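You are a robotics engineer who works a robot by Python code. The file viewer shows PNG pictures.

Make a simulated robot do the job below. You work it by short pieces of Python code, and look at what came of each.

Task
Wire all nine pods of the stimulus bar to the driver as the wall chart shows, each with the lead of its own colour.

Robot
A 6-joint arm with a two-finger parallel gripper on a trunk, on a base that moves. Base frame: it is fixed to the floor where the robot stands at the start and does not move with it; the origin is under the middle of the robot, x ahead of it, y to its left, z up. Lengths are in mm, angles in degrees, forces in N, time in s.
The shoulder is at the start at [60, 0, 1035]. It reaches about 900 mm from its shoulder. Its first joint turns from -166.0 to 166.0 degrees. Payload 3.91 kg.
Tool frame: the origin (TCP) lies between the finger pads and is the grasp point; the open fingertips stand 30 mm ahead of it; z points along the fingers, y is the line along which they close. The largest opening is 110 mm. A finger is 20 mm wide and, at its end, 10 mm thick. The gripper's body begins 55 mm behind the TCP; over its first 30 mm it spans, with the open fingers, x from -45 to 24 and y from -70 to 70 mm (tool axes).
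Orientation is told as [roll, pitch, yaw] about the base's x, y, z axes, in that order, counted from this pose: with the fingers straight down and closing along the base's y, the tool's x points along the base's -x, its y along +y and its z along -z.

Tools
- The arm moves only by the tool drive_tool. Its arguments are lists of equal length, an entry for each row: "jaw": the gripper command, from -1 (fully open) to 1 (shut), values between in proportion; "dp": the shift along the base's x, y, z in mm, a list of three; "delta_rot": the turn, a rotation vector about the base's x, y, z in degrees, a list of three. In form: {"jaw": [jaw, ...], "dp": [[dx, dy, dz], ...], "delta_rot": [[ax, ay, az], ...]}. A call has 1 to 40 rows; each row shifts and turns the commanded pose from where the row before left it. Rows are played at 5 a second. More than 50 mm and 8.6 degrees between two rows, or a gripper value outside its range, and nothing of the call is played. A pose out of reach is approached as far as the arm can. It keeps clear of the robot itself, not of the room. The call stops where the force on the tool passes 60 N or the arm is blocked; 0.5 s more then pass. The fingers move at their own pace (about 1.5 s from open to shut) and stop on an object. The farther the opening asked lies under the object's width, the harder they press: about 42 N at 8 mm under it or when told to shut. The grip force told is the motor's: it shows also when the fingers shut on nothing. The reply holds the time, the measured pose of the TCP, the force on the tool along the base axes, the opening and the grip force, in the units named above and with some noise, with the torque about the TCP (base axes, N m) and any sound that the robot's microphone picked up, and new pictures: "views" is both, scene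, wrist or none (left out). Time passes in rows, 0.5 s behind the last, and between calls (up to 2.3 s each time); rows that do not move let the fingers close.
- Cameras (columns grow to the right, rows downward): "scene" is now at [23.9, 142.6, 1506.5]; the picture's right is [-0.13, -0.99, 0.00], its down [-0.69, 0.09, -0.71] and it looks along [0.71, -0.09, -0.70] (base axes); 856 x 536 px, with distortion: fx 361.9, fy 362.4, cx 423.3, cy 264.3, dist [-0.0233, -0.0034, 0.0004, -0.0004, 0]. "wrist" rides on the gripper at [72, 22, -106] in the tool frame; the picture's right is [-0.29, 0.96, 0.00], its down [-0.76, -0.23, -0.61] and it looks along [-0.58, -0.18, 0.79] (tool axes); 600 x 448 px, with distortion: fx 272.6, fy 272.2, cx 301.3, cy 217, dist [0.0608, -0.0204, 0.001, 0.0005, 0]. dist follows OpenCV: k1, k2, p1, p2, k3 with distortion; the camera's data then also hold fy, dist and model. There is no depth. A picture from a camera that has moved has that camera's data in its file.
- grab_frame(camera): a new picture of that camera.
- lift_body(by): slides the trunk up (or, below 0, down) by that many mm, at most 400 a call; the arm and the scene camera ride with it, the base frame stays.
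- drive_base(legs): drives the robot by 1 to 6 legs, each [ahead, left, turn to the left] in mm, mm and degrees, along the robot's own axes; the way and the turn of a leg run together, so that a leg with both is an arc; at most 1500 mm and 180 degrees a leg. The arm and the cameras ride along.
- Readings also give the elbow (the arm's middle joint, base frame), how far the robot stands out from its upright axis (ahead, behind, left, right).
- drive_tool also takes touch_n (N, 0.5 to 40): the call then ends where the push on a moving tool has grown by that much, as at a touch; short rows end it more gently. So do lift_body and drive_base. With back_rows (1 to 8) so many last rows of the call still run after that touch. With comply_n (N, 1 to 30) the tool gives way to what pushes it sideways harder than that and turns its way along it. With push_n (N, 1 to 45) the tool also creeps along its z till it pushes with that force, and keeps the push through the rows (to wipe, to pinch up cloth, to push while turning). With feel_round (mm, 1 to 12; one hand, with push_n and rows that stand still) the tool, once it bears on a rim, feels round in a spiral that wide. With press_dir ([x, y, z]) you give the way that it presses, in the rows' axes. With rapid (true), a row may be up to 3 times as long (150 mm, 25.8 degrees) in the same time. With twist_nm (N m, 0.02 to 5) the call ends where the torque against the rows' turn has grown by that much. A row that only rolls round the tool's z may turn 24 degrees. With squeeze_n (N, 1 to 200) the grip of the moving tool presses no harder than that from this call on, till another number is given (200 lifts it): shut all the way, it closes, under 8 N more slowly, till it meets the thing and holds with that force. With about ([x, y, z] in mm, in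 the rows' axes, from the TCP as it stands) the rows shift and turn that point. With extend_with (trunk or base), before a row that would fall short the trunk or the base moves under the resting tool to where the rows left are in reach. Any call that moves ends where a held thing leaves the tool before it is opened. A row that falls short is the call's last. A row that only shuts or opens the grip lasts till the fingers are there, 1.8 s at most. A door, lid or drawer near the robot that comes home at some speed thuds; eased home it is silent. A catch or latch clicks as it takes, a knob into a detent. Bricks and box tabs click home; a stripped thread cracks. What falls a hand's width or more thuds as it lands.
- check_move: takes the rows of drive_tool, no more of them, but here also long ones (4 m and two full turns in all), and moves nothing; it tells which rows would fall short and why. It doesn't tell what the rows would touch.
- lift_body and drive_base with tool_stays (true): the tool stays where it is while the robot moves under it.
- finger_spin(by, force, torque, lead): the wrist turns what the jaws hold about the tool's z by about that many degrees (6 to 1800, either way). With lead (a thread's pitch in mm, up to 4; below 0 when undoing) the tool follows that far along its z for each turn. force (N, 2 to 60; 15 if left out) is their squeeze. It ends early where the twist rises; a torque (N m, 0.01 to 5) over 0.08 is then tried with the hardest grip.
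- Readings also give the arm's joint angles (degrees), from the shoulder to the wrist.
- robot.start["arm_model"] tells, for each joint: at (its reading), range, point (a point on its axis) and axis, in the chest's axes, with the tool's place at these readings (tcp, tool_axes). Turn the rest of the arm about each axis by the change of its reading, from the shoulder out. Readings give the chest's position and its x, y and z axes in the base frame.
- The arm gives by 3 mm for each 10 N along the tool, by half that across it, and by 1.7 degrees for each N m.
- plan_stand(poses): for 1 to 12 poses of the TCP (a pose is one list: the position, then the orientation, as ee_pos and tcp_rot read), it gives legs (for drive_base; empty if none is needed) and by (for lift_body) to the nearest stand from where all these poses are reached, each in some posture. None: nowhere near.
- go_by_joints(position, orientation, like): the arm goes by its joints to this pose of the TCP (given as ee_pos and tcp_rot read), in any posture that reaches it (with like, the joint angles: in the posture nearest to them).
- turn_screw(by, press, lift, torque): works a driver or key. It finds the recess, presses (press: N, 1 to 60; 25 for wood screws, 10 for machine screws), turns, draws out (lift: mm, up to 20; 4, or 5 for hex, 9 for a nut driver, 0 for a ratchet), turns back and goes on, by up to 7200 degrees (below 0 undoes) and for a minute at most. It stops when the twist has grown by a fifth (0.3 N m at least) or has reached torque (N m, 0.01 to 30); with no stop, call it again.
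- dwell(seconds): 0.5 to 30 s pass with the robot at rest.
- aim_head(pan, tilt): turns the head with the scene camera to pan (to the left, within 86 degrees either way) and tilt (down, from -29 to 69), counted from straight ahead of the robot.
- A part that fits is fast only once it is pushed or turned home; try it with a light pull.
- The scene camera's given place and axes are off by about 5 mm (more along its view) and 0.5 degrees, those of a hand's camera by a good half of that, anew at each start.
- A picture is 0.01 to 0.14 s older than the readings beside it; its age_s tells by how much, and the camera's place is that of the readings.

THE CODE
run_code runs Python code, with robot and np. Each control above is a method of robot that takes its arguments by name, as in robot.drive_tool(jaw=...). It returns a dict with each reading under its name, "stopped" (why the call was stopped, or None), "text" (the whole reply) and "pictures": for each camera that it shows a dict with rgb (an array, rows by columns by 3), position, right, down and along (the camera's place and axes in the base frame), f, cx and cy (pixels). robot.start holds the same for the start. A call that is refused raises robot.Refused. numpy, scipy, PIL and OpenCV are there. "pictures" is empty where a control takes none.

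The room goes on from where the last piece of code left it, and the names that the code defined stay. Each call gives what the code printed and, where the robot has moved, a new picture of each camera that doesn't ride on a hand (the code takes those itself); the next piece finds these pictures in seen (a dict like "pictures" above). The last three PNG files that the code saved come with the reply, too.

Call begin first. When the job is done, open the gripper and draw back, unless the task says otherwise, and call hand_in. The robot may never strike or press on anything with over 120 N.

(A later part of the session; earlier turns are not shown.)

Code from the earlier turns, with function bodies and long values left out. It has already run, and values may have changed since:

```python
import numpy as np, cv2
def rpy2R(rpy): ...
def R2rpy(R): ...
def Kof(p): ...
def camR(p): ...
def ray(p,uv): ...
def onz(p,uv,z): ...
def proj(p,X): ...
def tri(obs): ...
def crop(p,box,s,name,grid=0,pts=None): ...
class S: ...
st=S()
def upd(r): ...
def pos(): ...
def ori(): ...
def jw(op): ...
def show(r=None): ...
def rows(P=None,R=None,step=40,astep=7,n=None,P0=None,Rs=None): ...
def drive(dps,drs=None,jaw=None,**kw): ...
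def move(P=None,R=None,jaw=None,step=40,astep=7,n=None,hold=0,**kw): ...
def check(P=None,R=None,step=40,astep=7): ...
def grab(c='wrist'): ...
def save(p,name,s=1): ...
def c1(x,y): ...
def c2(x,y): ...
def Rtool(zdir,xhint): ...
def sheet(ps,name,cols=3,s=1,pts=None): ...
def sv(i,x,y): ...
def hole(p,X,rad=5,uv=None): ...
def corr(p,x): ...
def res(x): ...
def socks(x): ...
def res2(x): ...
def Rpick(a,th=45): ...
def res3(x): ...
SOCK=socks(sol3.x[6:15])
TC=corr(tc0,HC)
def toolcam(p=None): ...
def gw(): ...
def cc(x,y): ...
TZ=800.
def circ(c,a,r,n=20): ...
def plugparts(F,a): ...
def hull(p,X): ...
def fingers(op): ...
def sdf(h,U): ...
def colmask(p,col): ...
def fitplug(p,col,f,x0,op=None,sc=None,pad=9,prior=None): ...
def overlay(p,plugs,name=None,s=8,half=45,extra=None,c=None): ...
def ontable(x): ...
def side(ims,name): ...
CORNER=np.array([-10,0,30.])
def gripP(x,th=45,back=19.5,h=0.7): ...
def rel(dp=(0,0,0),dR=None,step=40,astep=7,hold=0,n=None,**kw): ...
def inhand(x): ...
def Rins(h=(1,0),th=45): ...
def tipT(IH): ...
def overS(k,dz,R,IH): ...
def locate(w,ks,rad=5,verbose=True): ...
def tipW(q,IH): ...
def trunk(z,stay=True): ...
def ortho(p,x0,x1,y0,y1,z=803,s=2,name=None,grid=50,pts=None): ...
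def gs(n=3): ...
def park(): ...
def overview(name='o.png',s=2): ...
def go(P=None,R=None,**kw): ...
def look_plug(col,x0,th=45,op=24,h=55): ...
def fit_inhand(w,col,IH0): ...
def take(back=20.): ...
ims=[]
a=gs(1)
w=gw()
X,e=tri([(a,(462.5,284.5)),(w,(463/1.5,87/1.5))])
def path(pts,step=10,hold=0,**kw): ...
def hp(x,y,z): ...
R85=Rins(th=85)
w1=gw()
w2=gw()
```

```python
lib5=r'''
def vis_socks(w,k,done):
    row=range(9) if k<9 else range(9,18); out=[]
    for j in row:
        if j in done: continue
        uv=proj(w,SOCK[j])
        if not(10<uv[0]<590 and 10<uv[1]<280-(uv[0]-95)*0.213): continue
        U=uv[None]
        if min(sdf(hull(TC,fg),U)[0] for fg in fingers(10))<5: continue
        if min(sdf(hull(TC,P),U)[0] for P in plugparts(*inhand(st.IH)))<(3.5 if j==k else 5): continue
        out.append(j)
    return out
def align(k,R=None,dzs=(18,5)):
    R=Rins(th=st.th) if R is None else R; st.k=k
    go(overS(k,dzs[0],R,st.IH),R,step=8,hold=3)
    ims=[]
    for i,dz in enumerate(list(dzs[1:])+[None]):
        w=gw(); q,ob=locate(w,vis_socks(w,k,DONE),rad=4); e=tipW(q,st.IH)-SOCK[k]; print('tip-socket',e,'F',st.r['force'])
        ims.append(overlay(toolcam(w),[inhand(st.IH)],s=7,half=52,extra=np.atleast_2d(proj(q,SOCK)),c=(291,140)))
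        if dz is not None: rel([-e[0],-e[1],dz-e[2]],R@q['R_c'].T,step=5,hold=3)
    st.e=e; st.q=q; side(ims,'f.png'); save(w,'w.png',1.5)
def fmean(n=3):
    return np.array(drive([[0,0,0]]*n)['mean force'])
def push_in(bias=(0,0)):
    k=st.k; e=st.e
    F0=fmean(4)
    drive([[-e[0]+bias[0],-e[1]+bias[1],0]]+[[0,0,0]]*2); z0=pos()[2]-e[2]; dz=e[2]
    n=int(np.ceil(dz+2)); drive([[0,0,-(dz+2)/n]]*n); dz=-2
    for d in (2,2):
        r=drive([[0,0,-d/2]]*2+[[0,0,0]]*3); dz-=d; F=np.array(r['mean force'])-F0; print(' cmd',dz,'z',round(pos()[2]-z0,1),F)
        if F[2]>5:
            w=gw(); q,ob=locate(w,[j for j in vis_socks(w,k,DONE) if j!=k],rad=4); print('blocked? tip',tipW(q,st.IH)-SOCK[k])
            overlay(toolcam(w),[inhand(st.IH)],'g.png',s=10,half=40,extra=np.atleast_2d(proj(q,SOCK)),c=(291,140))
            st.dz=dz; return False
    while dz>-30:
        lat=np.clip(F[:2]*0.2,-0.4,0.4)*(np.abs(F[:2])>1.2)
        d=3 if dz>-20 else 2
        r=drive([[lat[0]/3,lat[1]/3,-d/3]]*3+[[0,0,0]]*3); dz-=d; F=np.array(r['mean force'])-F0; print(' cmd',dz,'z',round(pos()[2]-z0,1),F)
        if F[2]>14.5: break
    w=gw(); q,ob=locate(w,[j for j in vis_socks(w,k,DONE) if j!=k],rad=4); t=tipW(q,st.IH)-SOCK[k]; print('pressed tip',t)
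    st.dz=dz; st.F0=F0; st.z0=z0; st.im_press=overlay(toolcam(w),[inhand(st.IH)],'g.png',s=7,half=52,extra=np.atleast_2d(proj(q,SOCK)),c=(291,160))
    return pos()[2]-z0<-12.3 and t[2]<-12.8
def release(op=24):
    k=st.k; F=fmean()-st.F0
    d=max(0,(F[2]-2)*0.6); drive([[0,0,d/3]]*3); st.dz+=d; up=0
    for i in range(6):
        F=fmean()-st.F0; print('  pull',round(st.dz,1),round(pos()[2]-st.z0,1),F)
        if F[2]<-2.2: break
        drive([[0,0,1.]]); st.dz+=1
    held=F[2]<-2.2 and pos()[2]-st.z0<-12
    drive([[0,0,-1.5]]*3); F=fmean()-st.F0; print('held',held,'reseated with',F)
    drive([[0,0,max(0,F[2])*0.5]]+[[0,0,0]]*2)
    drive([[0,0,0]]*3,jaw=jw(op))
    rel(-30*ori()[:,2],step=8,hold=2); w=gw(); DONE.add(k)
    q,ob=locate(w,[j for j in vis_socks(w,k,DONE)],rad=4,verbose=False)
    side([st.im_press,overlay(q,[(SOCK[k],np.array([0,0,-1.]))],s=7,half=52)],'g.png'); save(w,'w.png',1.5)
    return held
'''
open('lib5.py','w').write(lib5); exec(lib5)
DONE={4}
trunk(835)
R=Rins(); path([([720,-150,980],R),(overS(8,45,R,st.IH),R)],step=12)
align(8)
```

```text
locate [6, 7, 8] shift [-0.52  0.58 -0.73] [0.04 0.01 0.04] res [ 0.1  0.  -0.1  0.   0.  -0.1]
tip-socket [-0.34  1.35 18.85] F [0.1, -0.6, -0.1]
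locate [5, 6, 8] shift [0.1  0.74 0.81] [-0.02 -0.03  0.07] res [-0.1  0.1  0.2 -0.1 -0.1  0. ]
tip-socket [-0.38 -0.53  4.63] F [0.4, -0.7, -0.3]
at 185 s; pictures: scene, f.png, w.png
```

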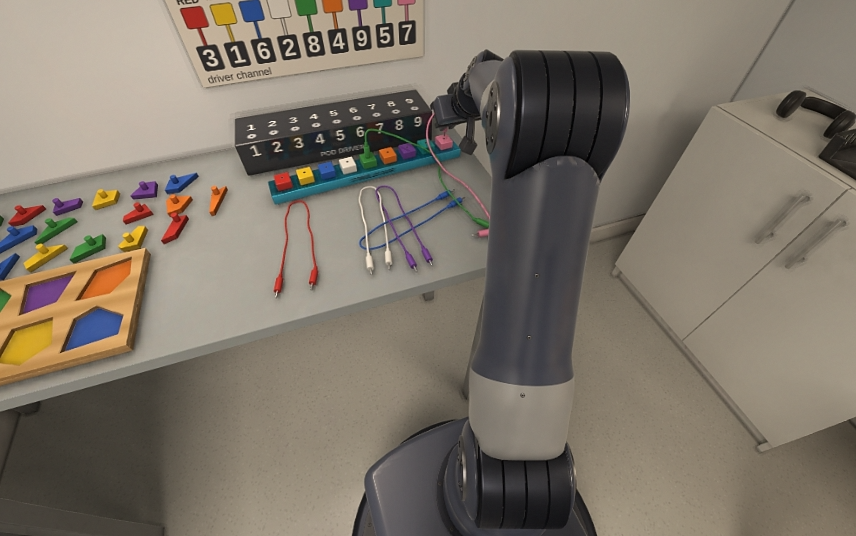

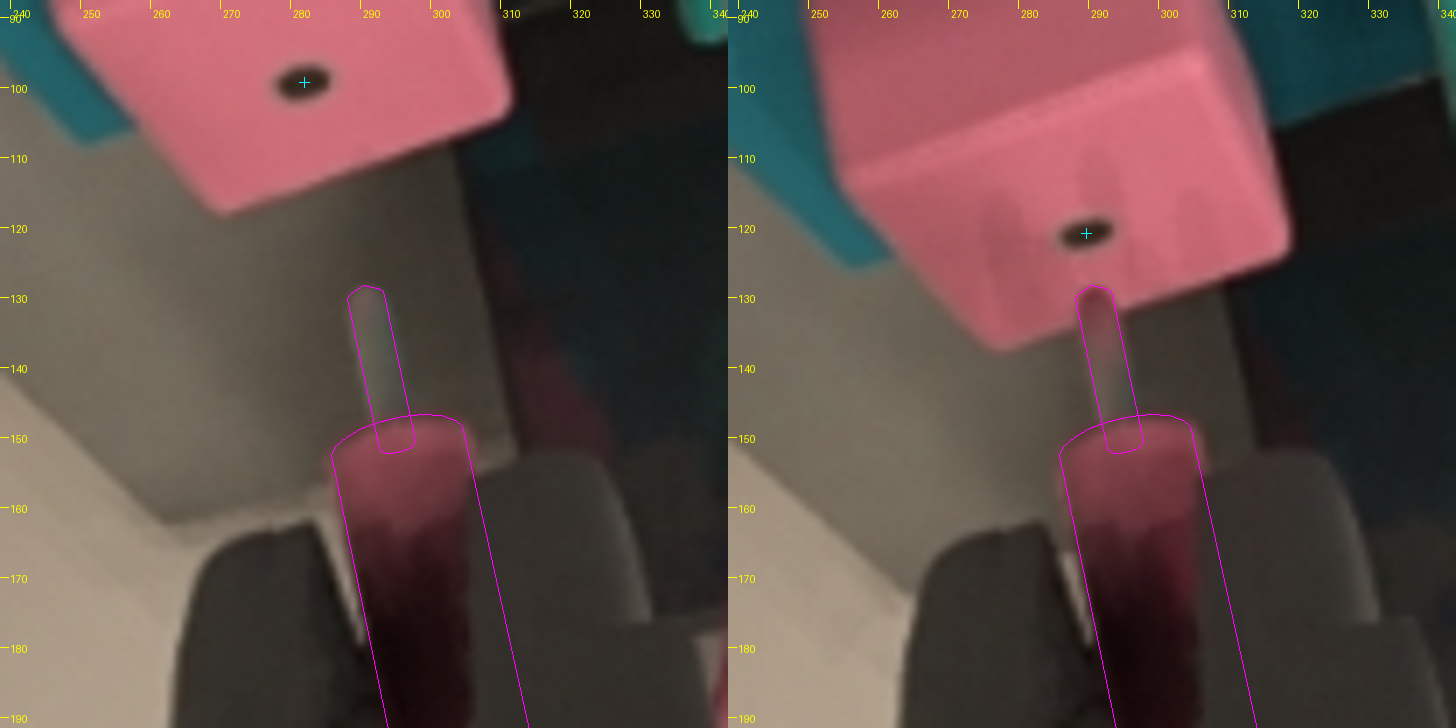

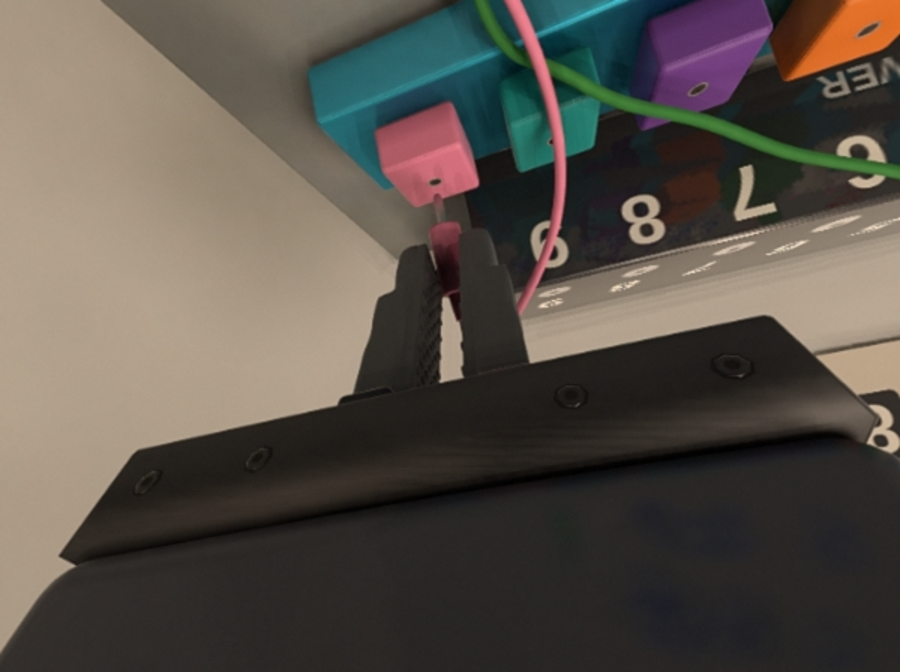

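```python
ok=push_in(bias=(0.3,0)); print(ok)
if ok:
    release(); rel([-50,0,70],step=15,hold=2); save(gw(),'w.png',1.5)
```

```text
cmd -4 z -2.5 [ 0.38 -1.43  1.32]
 cmd -6 z -4.6 [ 1.3  -1.21  2.99]
 cmd -9 z -6.2 [-0.34 -0.79  3.37]
 cmd -12 z -9.6 [-0.72 -0.6   5.49]
 cmd -15 z -9.7 [-0.96 -0.41  9.11]
 cmd -18 z -13.0 [-0.99 -0.02  8.08]
 cmd -21 z -13.9 [-1.26 -0.52 11.12]
 cmd -23 z -14.0 [-0.89 -0.03 14.13]
 cmd -25 z -14.1 [-1.31  0.64 16.81]
locate [6, 7] shift [-2.    0.16  0.95] [-0.    0.01  0.04] res [ 0.1  0.1 -0.1 -0. ]
pressed tip [ -1.37  -0.46 -13.77]
True
  pull -16.1 -13.7 [-0.98 -0.48  2.93]
  pull -15.1 -13.7 [ 0.38 -1.29  0.14]
  pull -14.1 -14.0 [ 0.03 -1.18 -2.83]
held True reseated with [-0.37 -0.92  5.36]
at 210 s; pictures: scene, g.png, w.png
```

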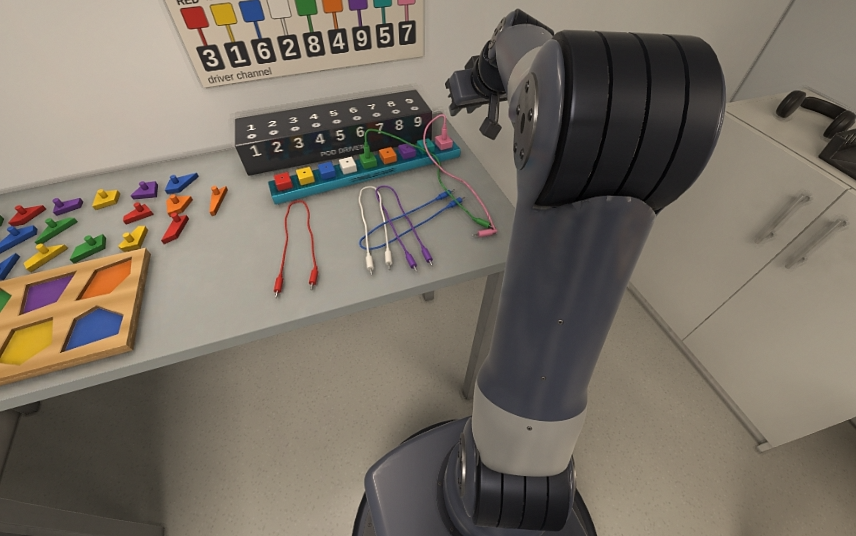

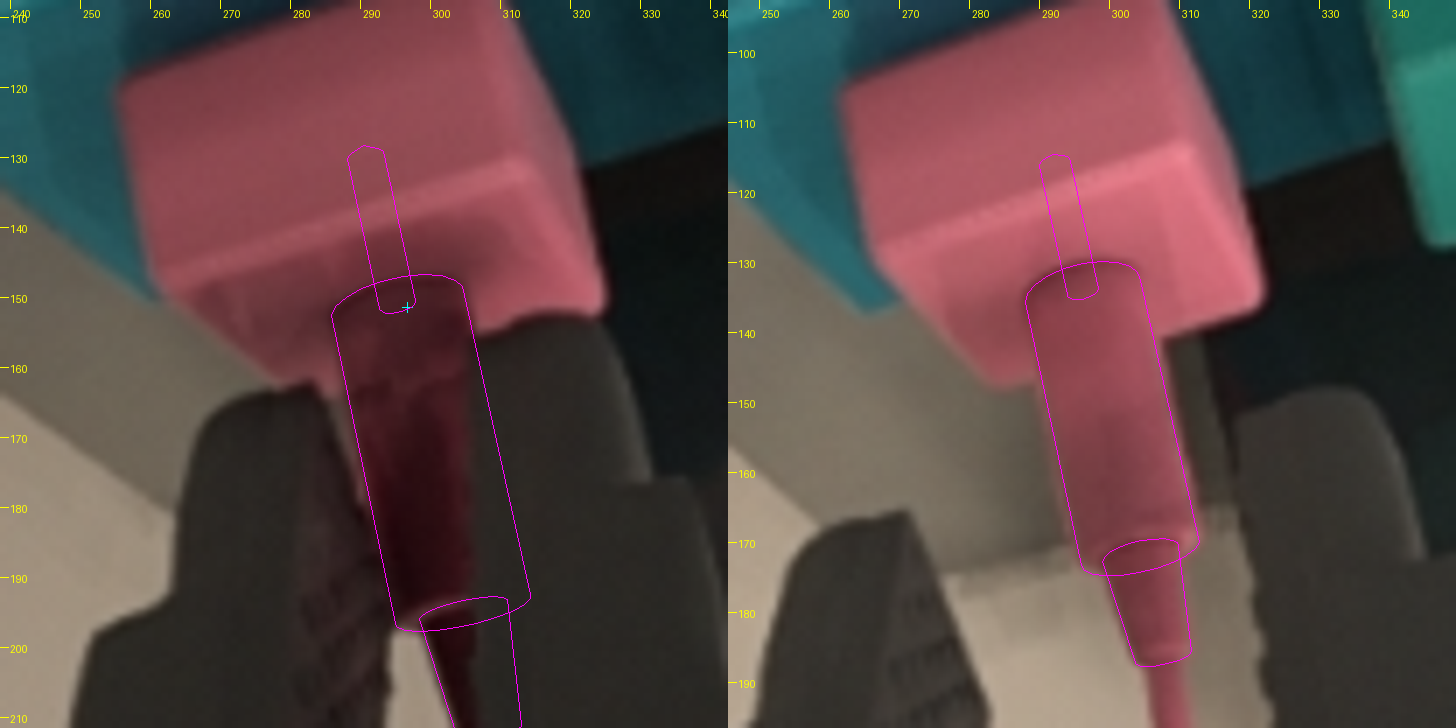

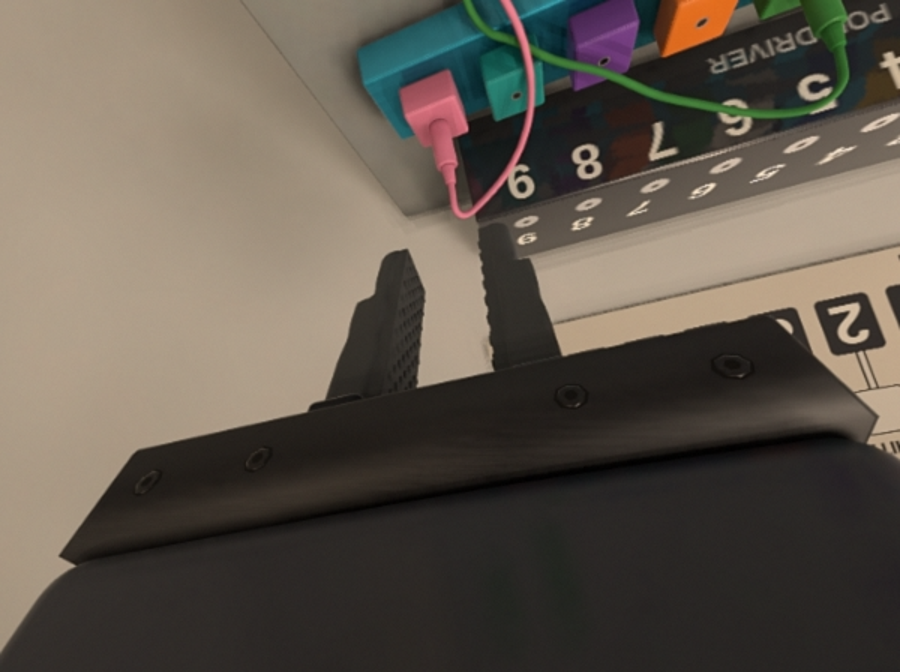

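```python
def park():
    if pos()[2]<1020: rel([0,0,1020-pos()[2]],step=25)
    go([600,np.clip(pos()[1],-150,200),1060],Rins(th=85)); trunk(1035); go([400,-300,1080],rpy2R([0,0,0]))
park(); ov=overview()
```

```text
at 220 s; pictures: scene, o.png
```

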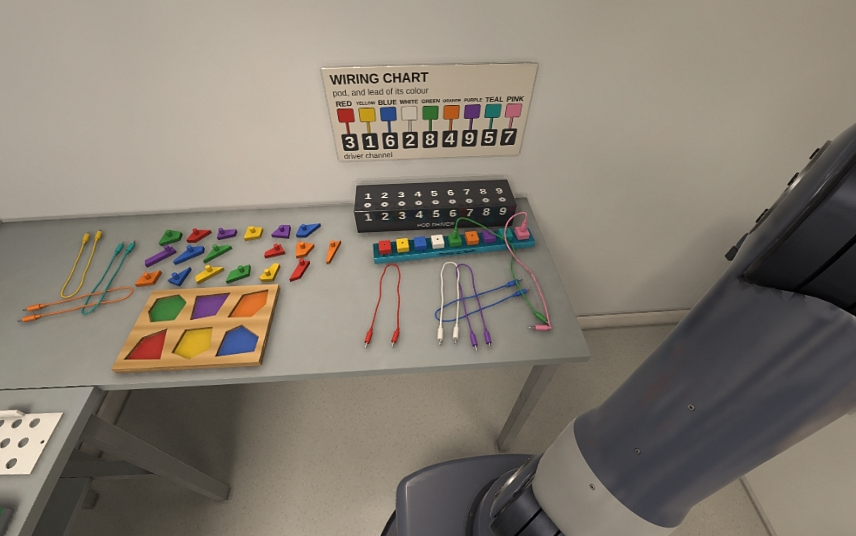

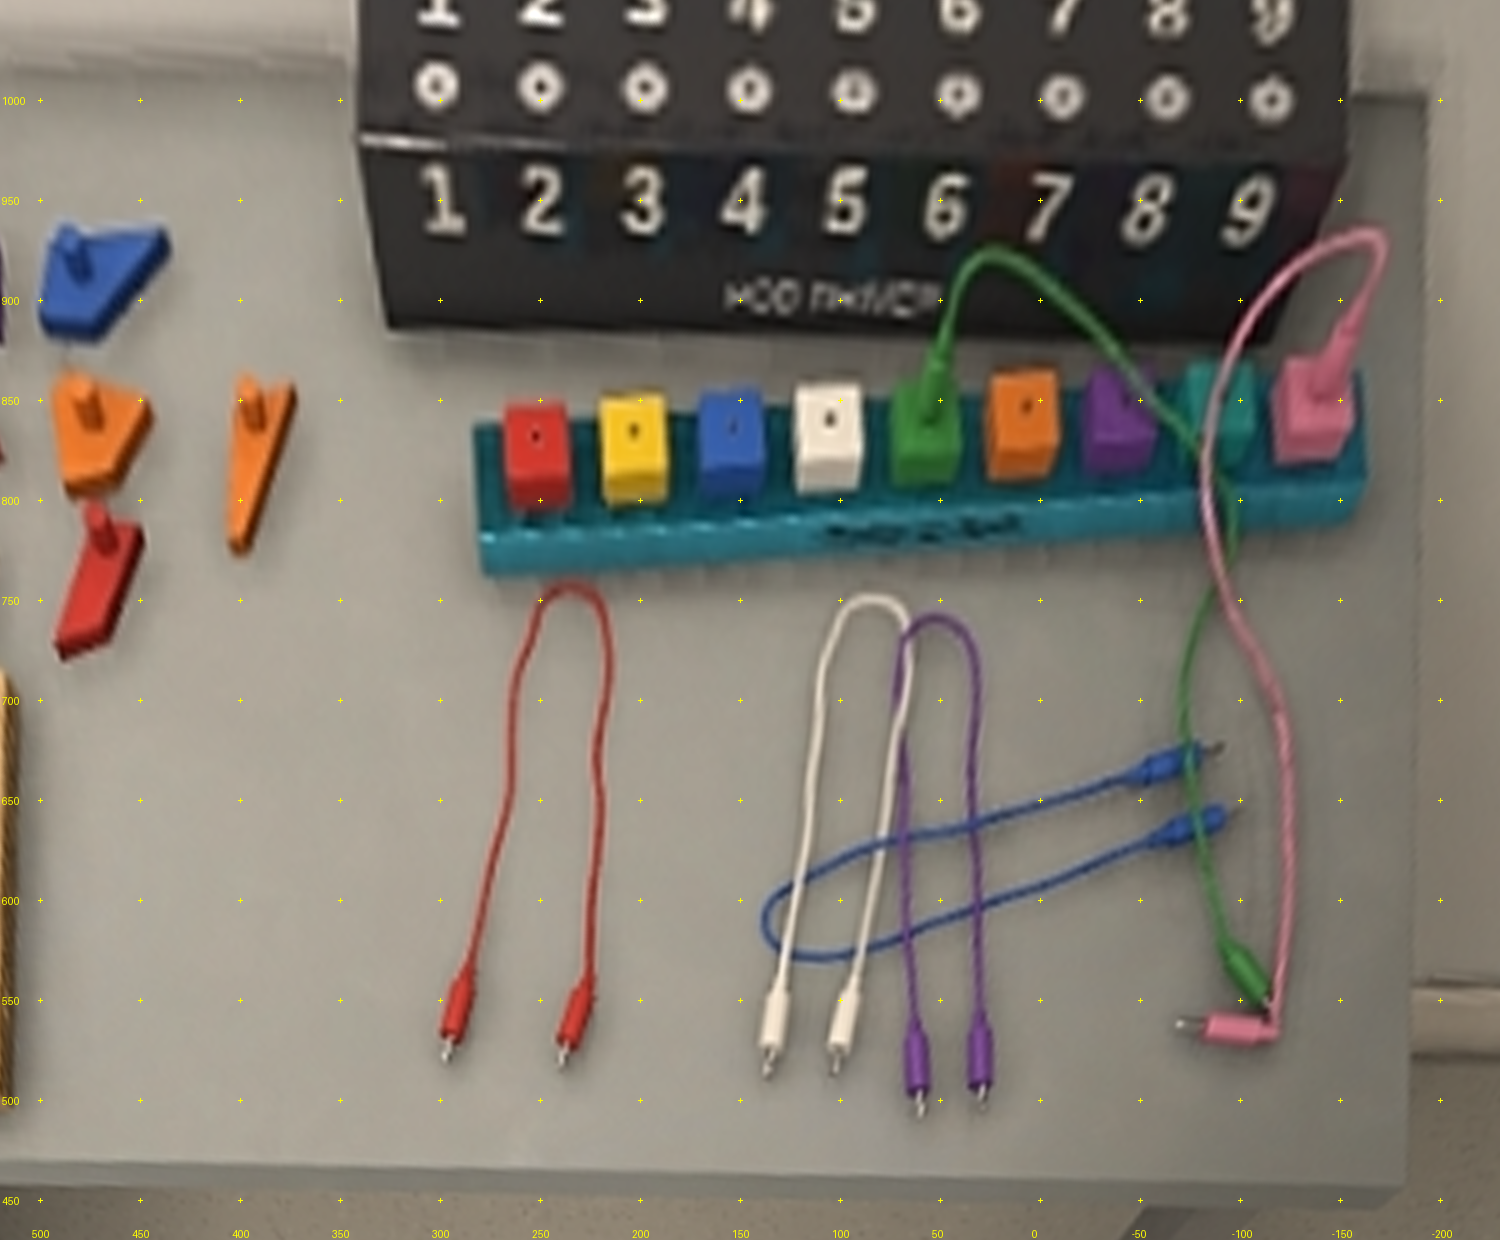

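```python
def take(back=19.7):
    col,x,w,th=st.plug
    P,R=gripP(x,th,back=back,h=0); d=P-w['tcp_c']
    rel([d[0],d[1],d[2]+6],R@w['R_c'].T,step=8,hold=2)
    r=rel([0,0,-12],step=1,touch_n=2.5)
    drive([[0,0,0]]*3); F0=st.r['mean force']
    if F0[2]>1.5: drive([[0,0,0.6*(F0[2]-0.5)]]+[[0,0,0]]*2)
    w1=gw(); hh=(w1['tcp_c']+w1['R_c']@CORNER)[2]-TZ; h2=(pos()+ori()@CORNER)[2]-TZ
    print('touch',bool(r['stopped']),F0,'corner height',round(hh,1),round(h2,1))
    drive([[0,0,0]]*3,jaw=1); w2=gw(); print('opening',st.r['opening'],st.r['force'])
    rel([0,0,25],step=8,hold=2); w3=gw()
    f=lambda x: inhand([x[0],5.4,th-45,0.2])
    x,q=fitplug(toolcam(w3),col,f,[back],op=10,sc=[1.5]); IH=[x[0],5.4,th-45,0.2]; print('in hand',np.round(IH,2),q,'op',st.r['opening'])
    st.IH=IH; st.col=col; st.th=th; st.w_held=w3
    side([overlay(toolcam(g),[inhand(IH)],s=6,half=48,c=(298,170)) for g in (w1,w2,w3)],'g.png')
    if not 9<st.r['opening']<11.5: raise RuntimeError('odd opening')
go([560,100,1000],Rpick([-1,0],25))
look_plug('red',[527,236,163]); take()
go([580,230,980],R85,step=20); go([560,330,1290],R85,step=15)
go([455,440,1290],R85,step=10,hold=5); upd(robot.aim_head(pan=15,tilt=50)); upd(robot.dwell(seconds=5)); a=gs(1); w=gw(); save(w,'w.png',1.5)
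```

```text
far fit [524.91 233.62 161.12] 0.9918095631865536
near fit [524.49 233.18 161.4 ] 0.9946399192218067
STOPPED stopped in row 8: the force on the tool changed by as much as was asked; the commanded pose now lies on the row's line, as far along as the tool got
touch True [0.13, -0.15, -0.18] corner height -0.4 -0.5
opening 10.7 [0.2, 0.5, -0.4]
in hand [18.45  5.4   0.    0.2 ] 0.971044206964083 op 10.7
at 250 s; pictures: scene, f.png, g.png, w.png
```

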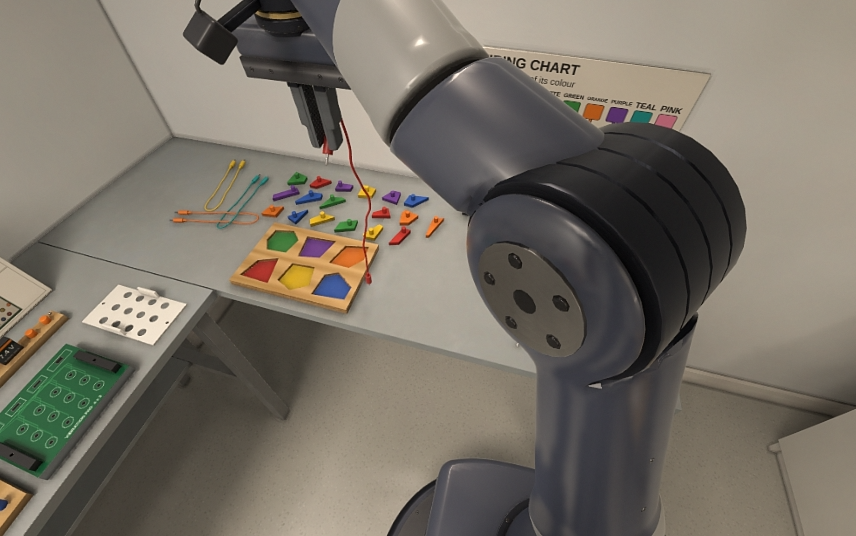

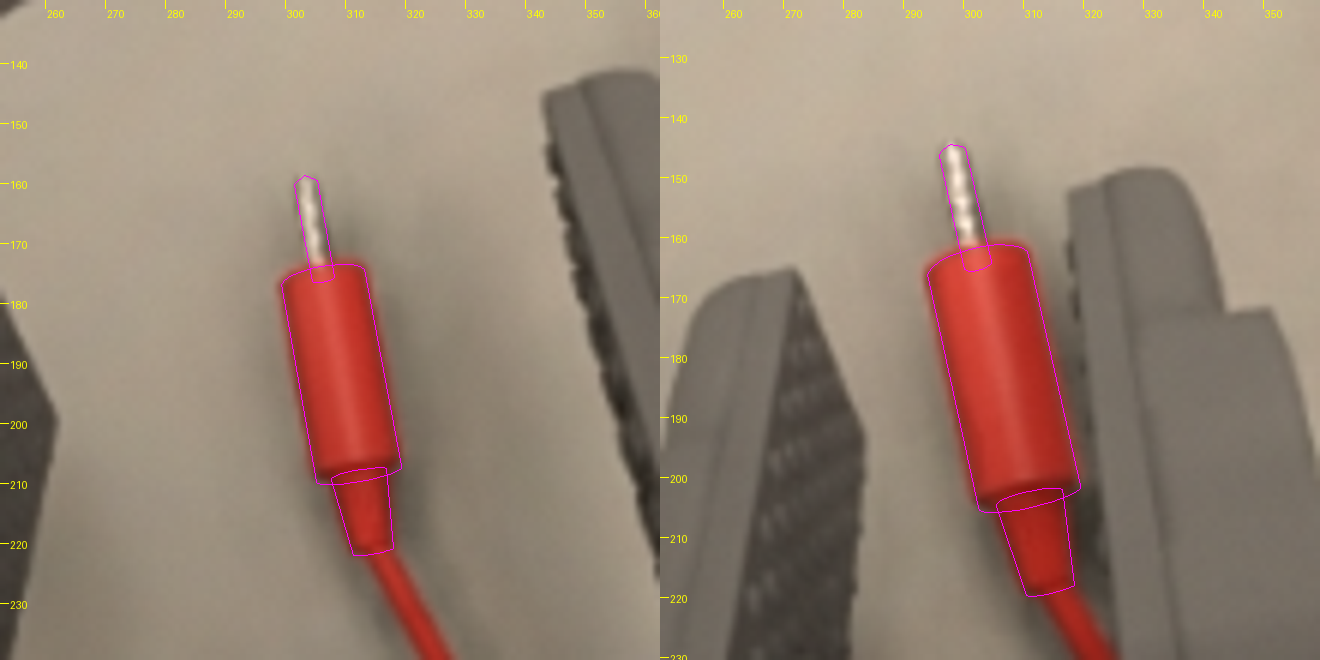

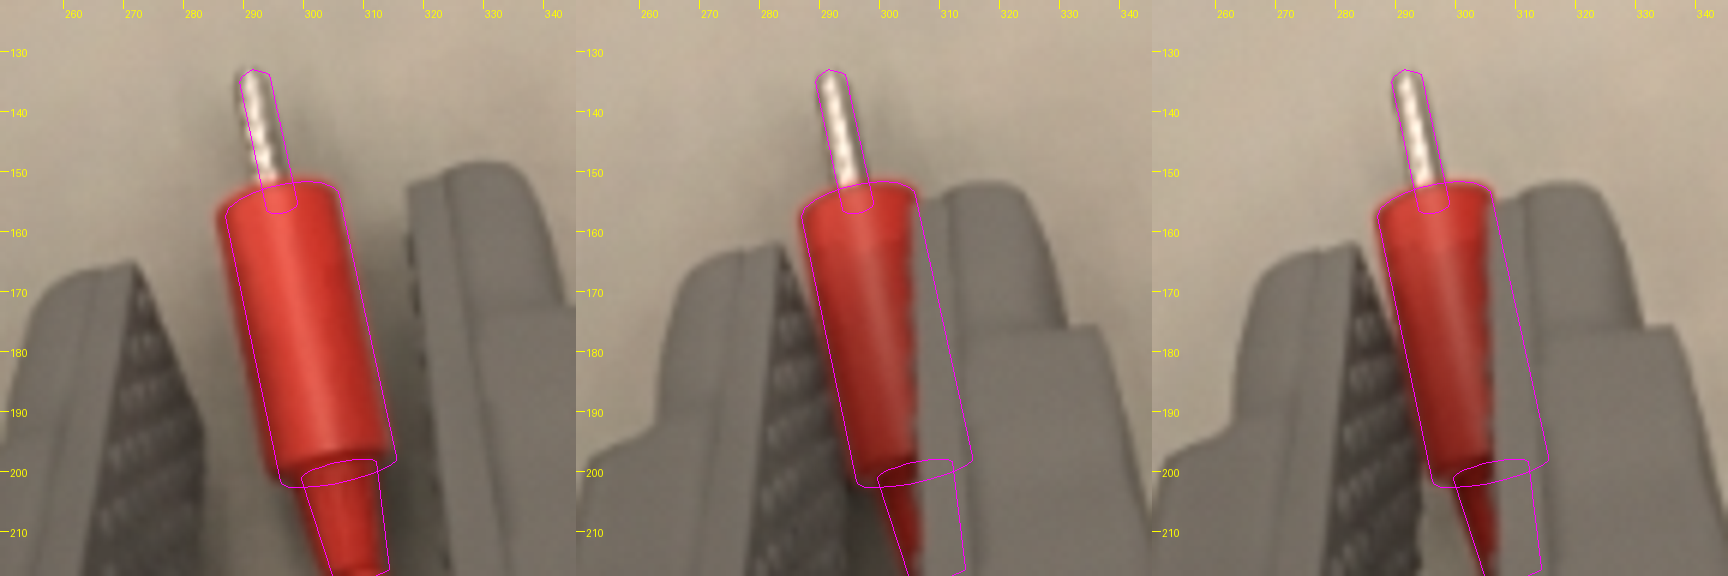

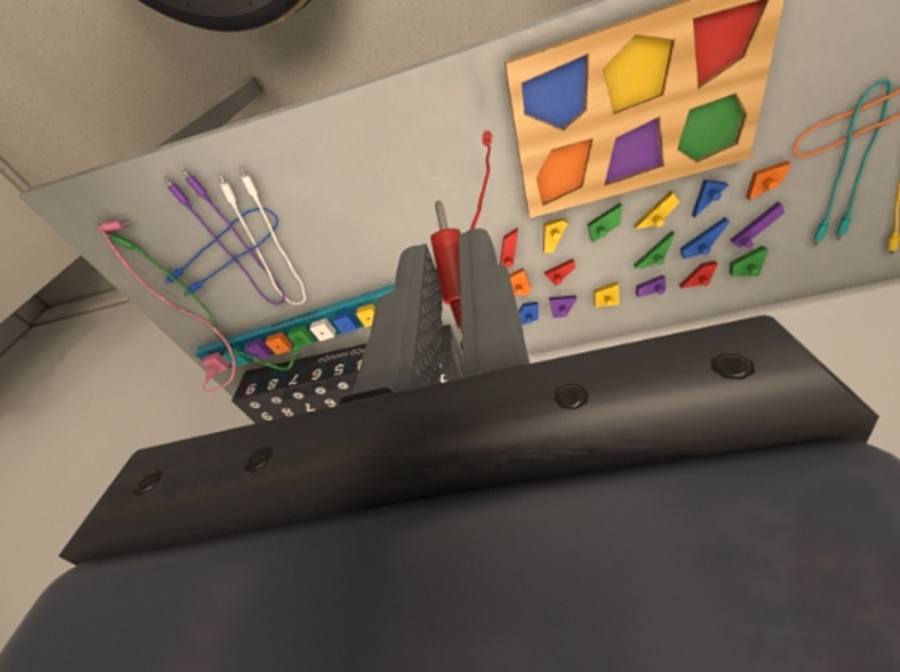

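```python
X,e=tri([(a,(368.3,278)),(w,(487/1.5,137/1.5))]); print(X,e,X-pos())
def lay(k,tip,off=(50,15),ztouch=1245):
    off=np.array(off,float); t=np.array(tip,float)-off
    R=Rins(th=st.th); E=overS(k,50,R,st.IH)
    path([([t[0],t[1],ztouch+15],R85)],step=5,hold=5)
    f=lambda s:np.r_[t+(E[:2]-t)*s,ztouch-5+(E[2]-ztouch+5)*s]
    path([(f(0),R85),(f(0.12)+[0,0,4],R85),(f(0.45),R85),(f(0.62),Rins(th=70))],step=8,hold=1)
    trunk(835)
    path([(f(0.85)+[0,0,10],R),(E,R)],step=10)
lay(0,(495,445),off=(X-pos())[:2],ztouch=800+(pos()-X)[2]+27)
align(0)
```

```text
[543.93 468.99 887.61] [array([ 0.2, -0.1]), array([ 0.2, -0.4])] [  90.43   30.39 -401.79]
locate [0, 1, 2, 3] shift [-0.05  0.55  0.33] [-0.02  0.03 -0.05] res [-0.  -0.   0.  -0.   0.  -0.  -0.   0.1]
tip-socket [-0.22 -0.35 17.45] F [-0.4, -0.6, -0.2]
locate [0, 1, 2, 3] shift [ 0.29  0.47 -0.42] [-0.    0.01 -0.06] res [-0.2 -0.   0.2 -0.1  0.2  0.  -0.1  0.1]
tip-socket [0.39 0.16 5.35] F [0.6, 0.1, 0.0]
at 278 s; pictures: scene, f.png, w.png
```

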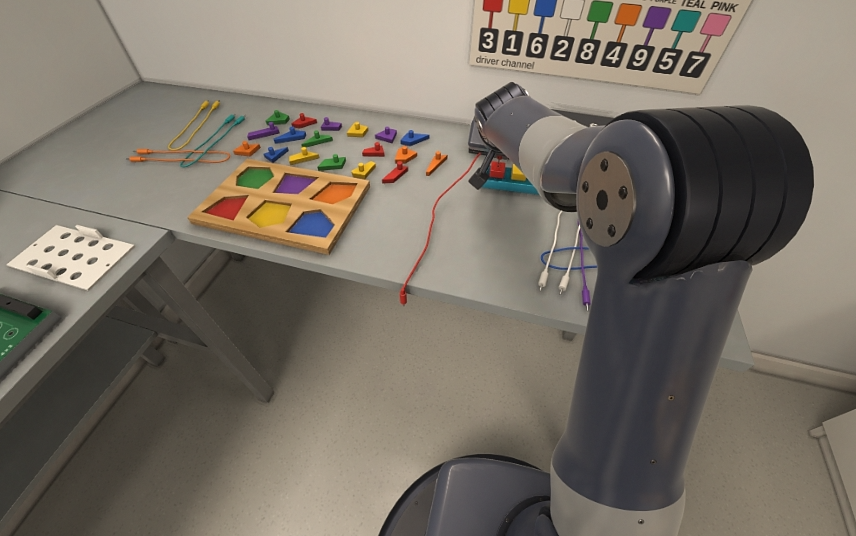

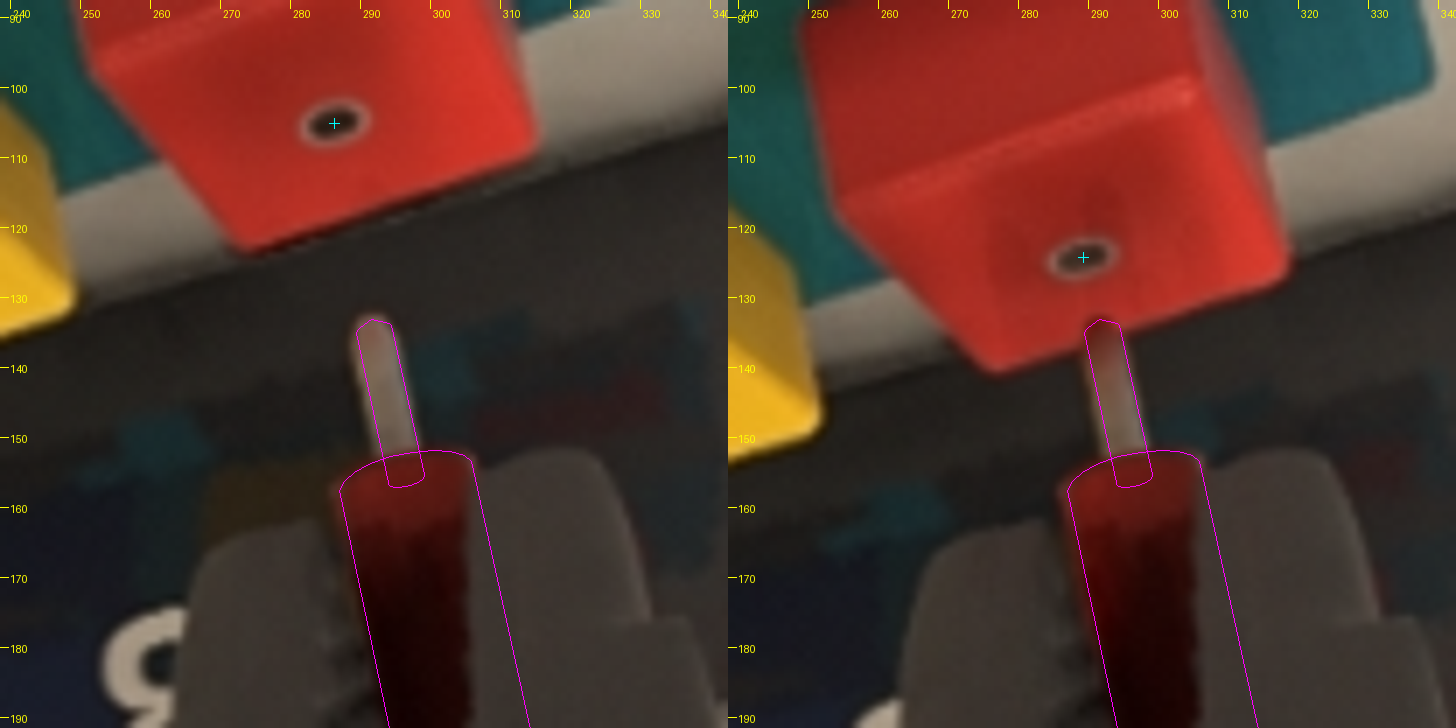

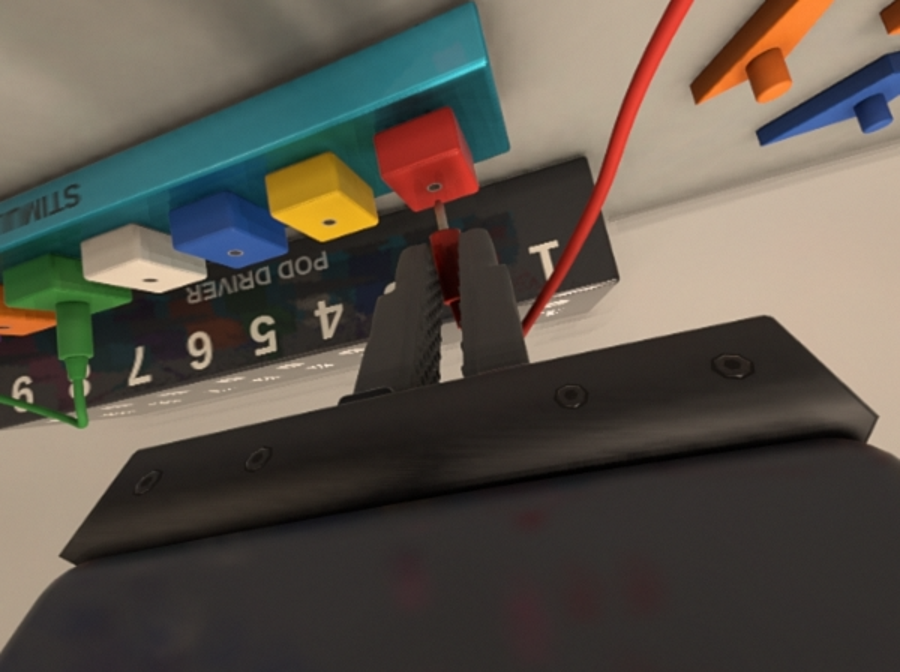

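```python
rel([0,0,50],step=10)
path([([640,340,1040],Rins(th=70))],step=10); trunk(1035)
path([([500,390,1160],R85),([480,400,1290],R85)],step=8,hold=3); show()
upd(robot.dwell(seconds=10))
def hang(col,guess=None,n=6):
    # mean place of the dangling plug over its swing
    out=[]
    for i in range(n):
        upd(robot.dwell(seconds=0.5)); a=grab('scene'); w=gw(); out.append((a,w))
    return out
hs=hang('red')
side([crop(a,(340,220,420,320),3,None,grid=10) for a,w in hs],'s.png'); side([crop(w,(280,40,360,140),3,None,grid=10) for a,w in hs],'f.png')
```

```text
t 296.7 pos [480.1, 402.0, 1288.3] rot [-0.2, -5.1, 0.3] F [-0.4, 0.1, -0.4] T [0.06, 0.06, 0.04] op 10.7 gf 42.7 stop None q [-48.3, 27.5, 0.0, 35.8, -4.1, 113.4, 46.2] []
at 310 s; pictures: scene, s.png, f.png
```

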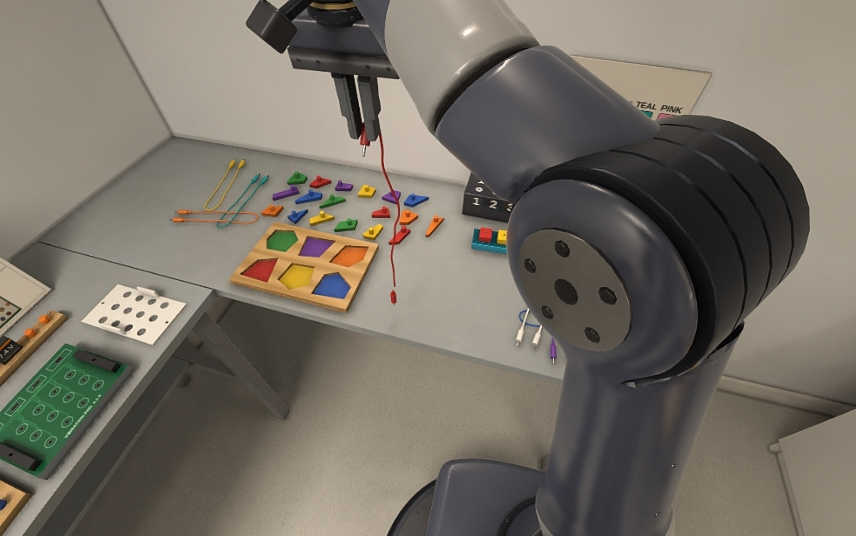

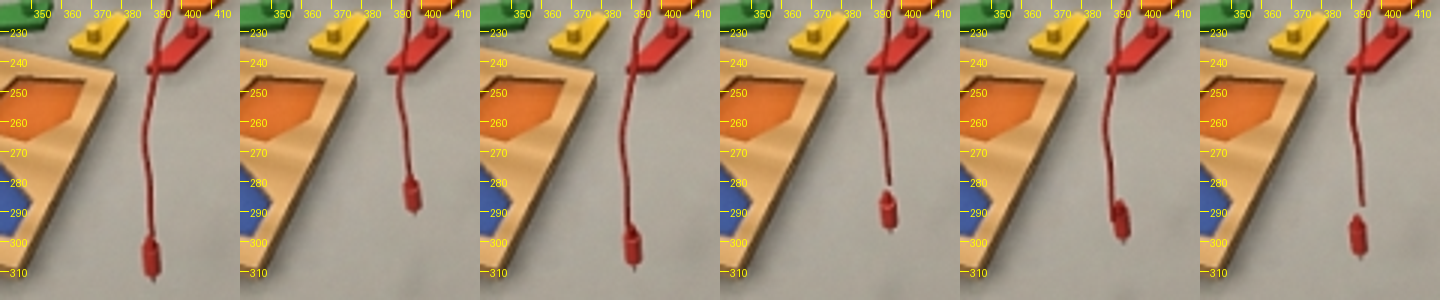

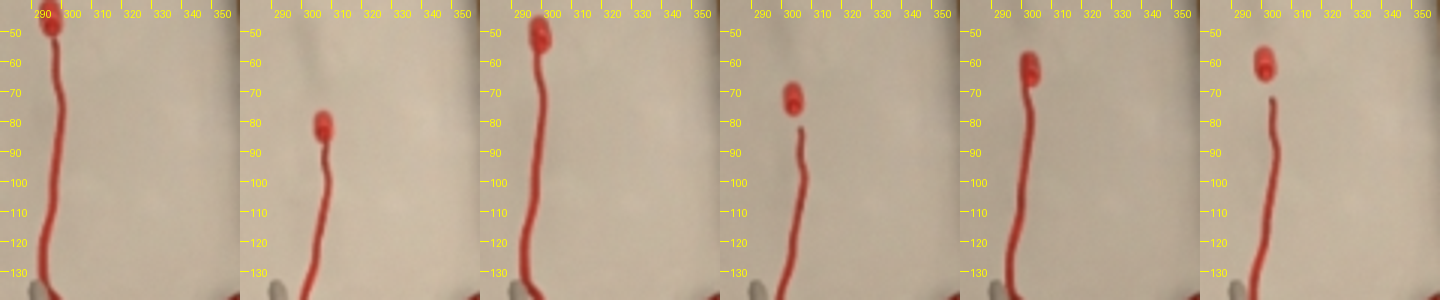

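```python
X,e=tri([(hs[0][0],(393.5,295)),(hs[0][1],(302,64))]); print(X,e,X-pos())
lay(0,(515,455),off=(X-pos())[:2],ztouch=800+(pos()-X)[2]+27)
align(0)
```

```text
[518.18 402.99 883.49] [array([ 0.8, -0.4]), array([ 0.7, -1.1])] [  38.08    1.29 -404.91]
locate [0, 1, 2, 3] shift [ 0.12  1.25 -0.09] [0.02 0.02 0.04] res [ 0. -0.  0.  0. -0.  0.  0. -0.]
tip-socket [-1.62  0.77 16.96] F [0.6, -0.5, 0.3]
locate [0, 1, 2, 3] shift [ 0.35  1.05 -0.75] [ 0.01  0.01 -0.02] res [-0.2  0.   0.3 -0.1  0.1 -0.1 -0.1  0.1]
tip-socket [ 1.   -0.64  4.44] F [0.3, 0.6, 0.0]
at 335 s; pictures: scene, f.png, w.png
```

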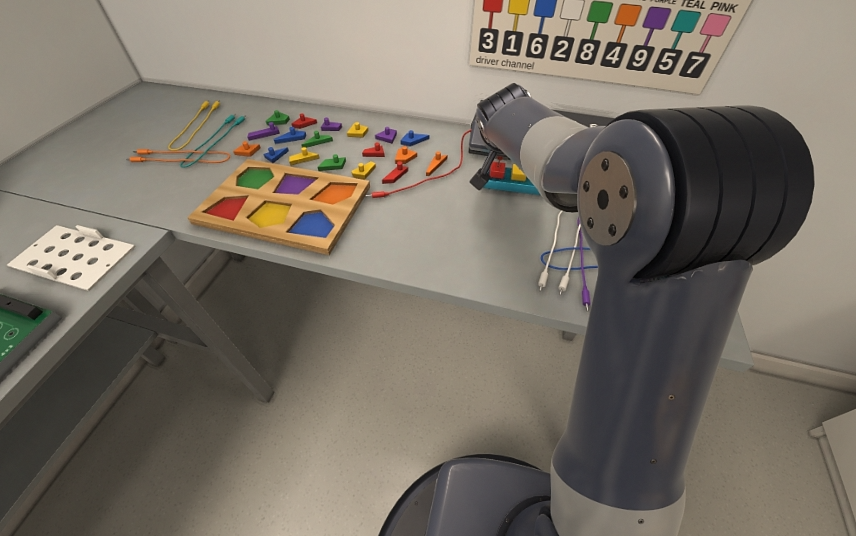

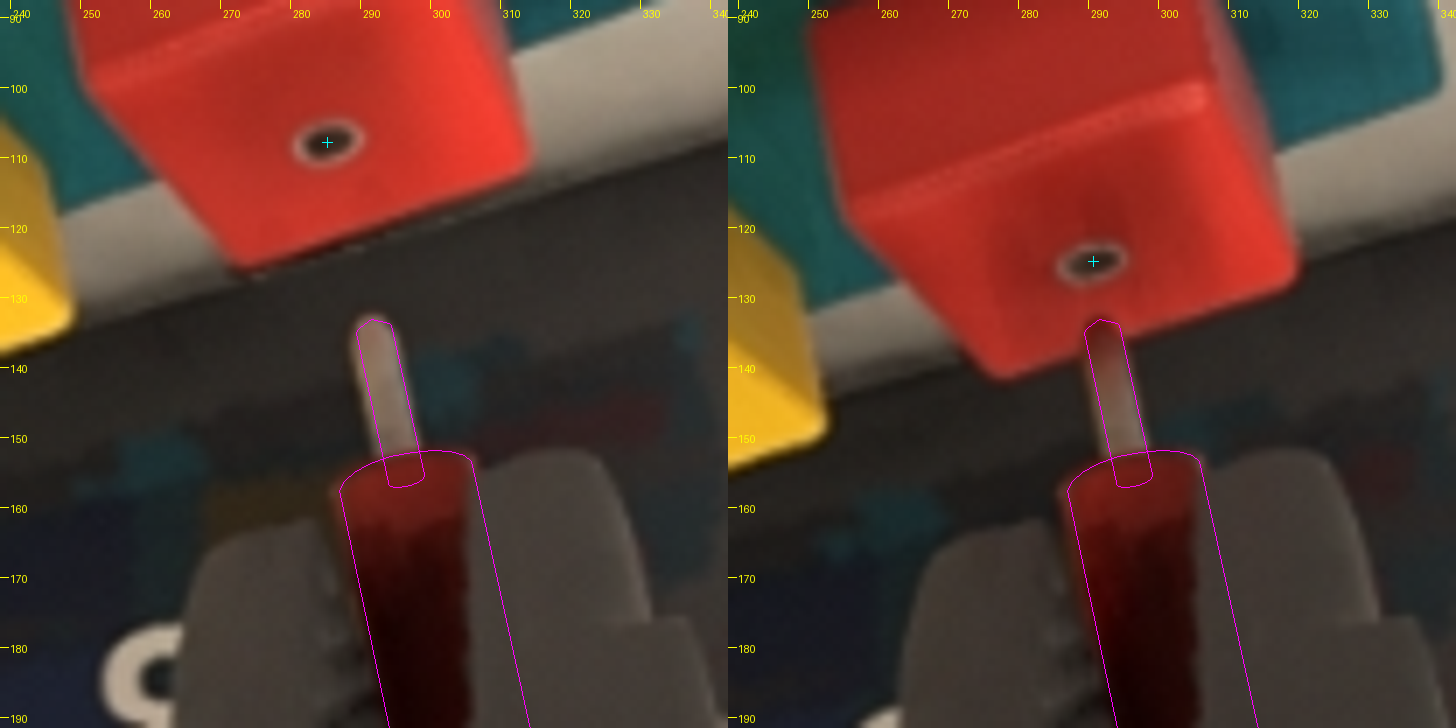

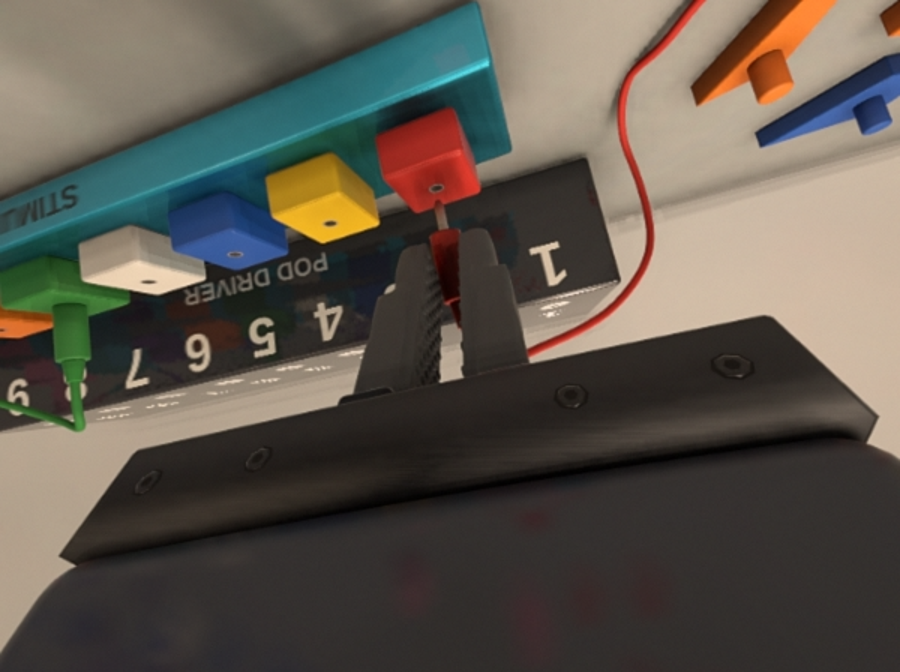

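```python
a=gs(1); print(onz(a,(378,194),805),onz(a,(367,196),805))
rel([0,0,50],step=10)
path([([700,340,1060],Rins(th=70))],step=10); trunk(1035)
path([([640,400,1200],R85),([600,390,1270],R85),([490,400,1270],R85)],step=6,hold=3); show()
ims=[]
def snap(box=(330,170,500,340),s=2.3):
    a=gs(1); ims.append(crop(a,box,s,None,pts=proj(a,[[pos()[0]+38,pos()[1],800],[pos()[0]+38,pos()[1],pos()[2]-432]])))
snap()
for z in (1240,1228,1216):
    go([490,400,z],R85,step=4,hold=5); snap()
side(ims,'s.png')
```

```text
[681.1  483.81 805.  ] [668.88 504.18 805.  ]
Traceback (most recent call last):
  File "code43", line 5, in <module>
    path([([640,400,1200],R85),([600,390,1270],R85),([490,400,1270],R85)],step=6,hold=3); show()
    ~~~~^^^^^^^^^^^^^^^^^^^^^^^^^^^^^^^^^^^^^^^^^^^^^^^^^^^^^^^^^^^^^^^^^^^^^^^^^^^^^^^^
  File "code34", line 13, in path
    if 'every row' not in t: raise RuntimeError('unreachable '+t)
                             ^^^^^^^^^^^^^^^^^^^^^^^^^^^^^^^^^^^^
RuntimeError: unreachable would fall short: row 3 (row 3: joint 5 at its end (1 is at the shoulder); short by 27.0 mm and 0.0 degrees; another posture of the arm reaches the last pose; with extend_with the robot looks for a place from which the rows are in reach)
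at 344 s; pictures: scene
```

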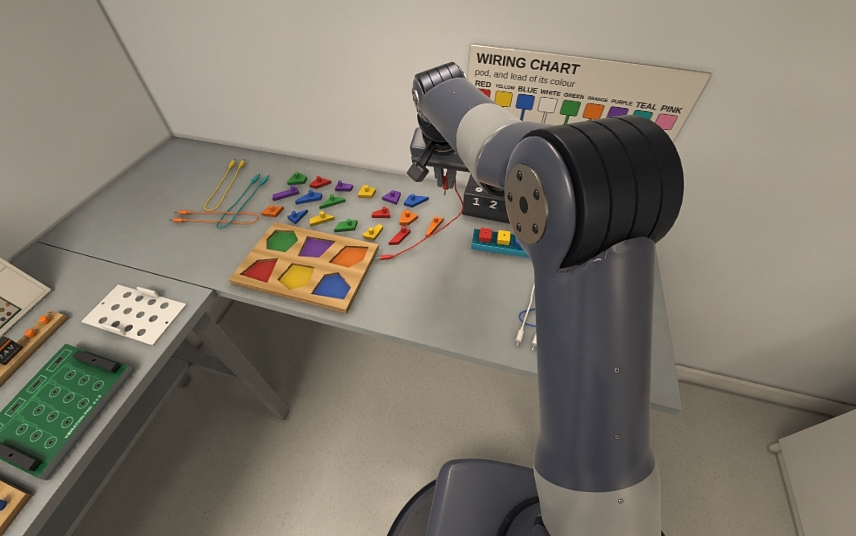

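```python
R75=Rins(th=75)
path([([590,350,1190],R75),([540,360,1270],R75),([490,390,1270],R85)],step=5,hold=3); show()
ims=[]
def snap(box=(330,170,500,340),s=2.3):
    a=gs(1); ims.append(crop(a,box,s,None,pts=proj(a,[[pos()[0]+38,pos()[1],800],[pos()[0]+38,pos()[1],pos()[2]-432]])))
snap()
for z in (1240,1228,1216):
    go([490,390,z],R85,step=4,hold=5); snap()
side(ims,'s.png')
```

```text
t 358.3 pos [488.9, 390.8, 1267.9] rot [0.4, -5.3, 0.3] F [-0.5, -0.1, -0.9] T [0.01, 0.01, 0.02] op 10.7 gf 41.7 stop None q [-46.5, 25.5, 0.0, 42.5, -3.7, 108.0, 44.9] []
at 365 s; pictures: scene, s.png
```

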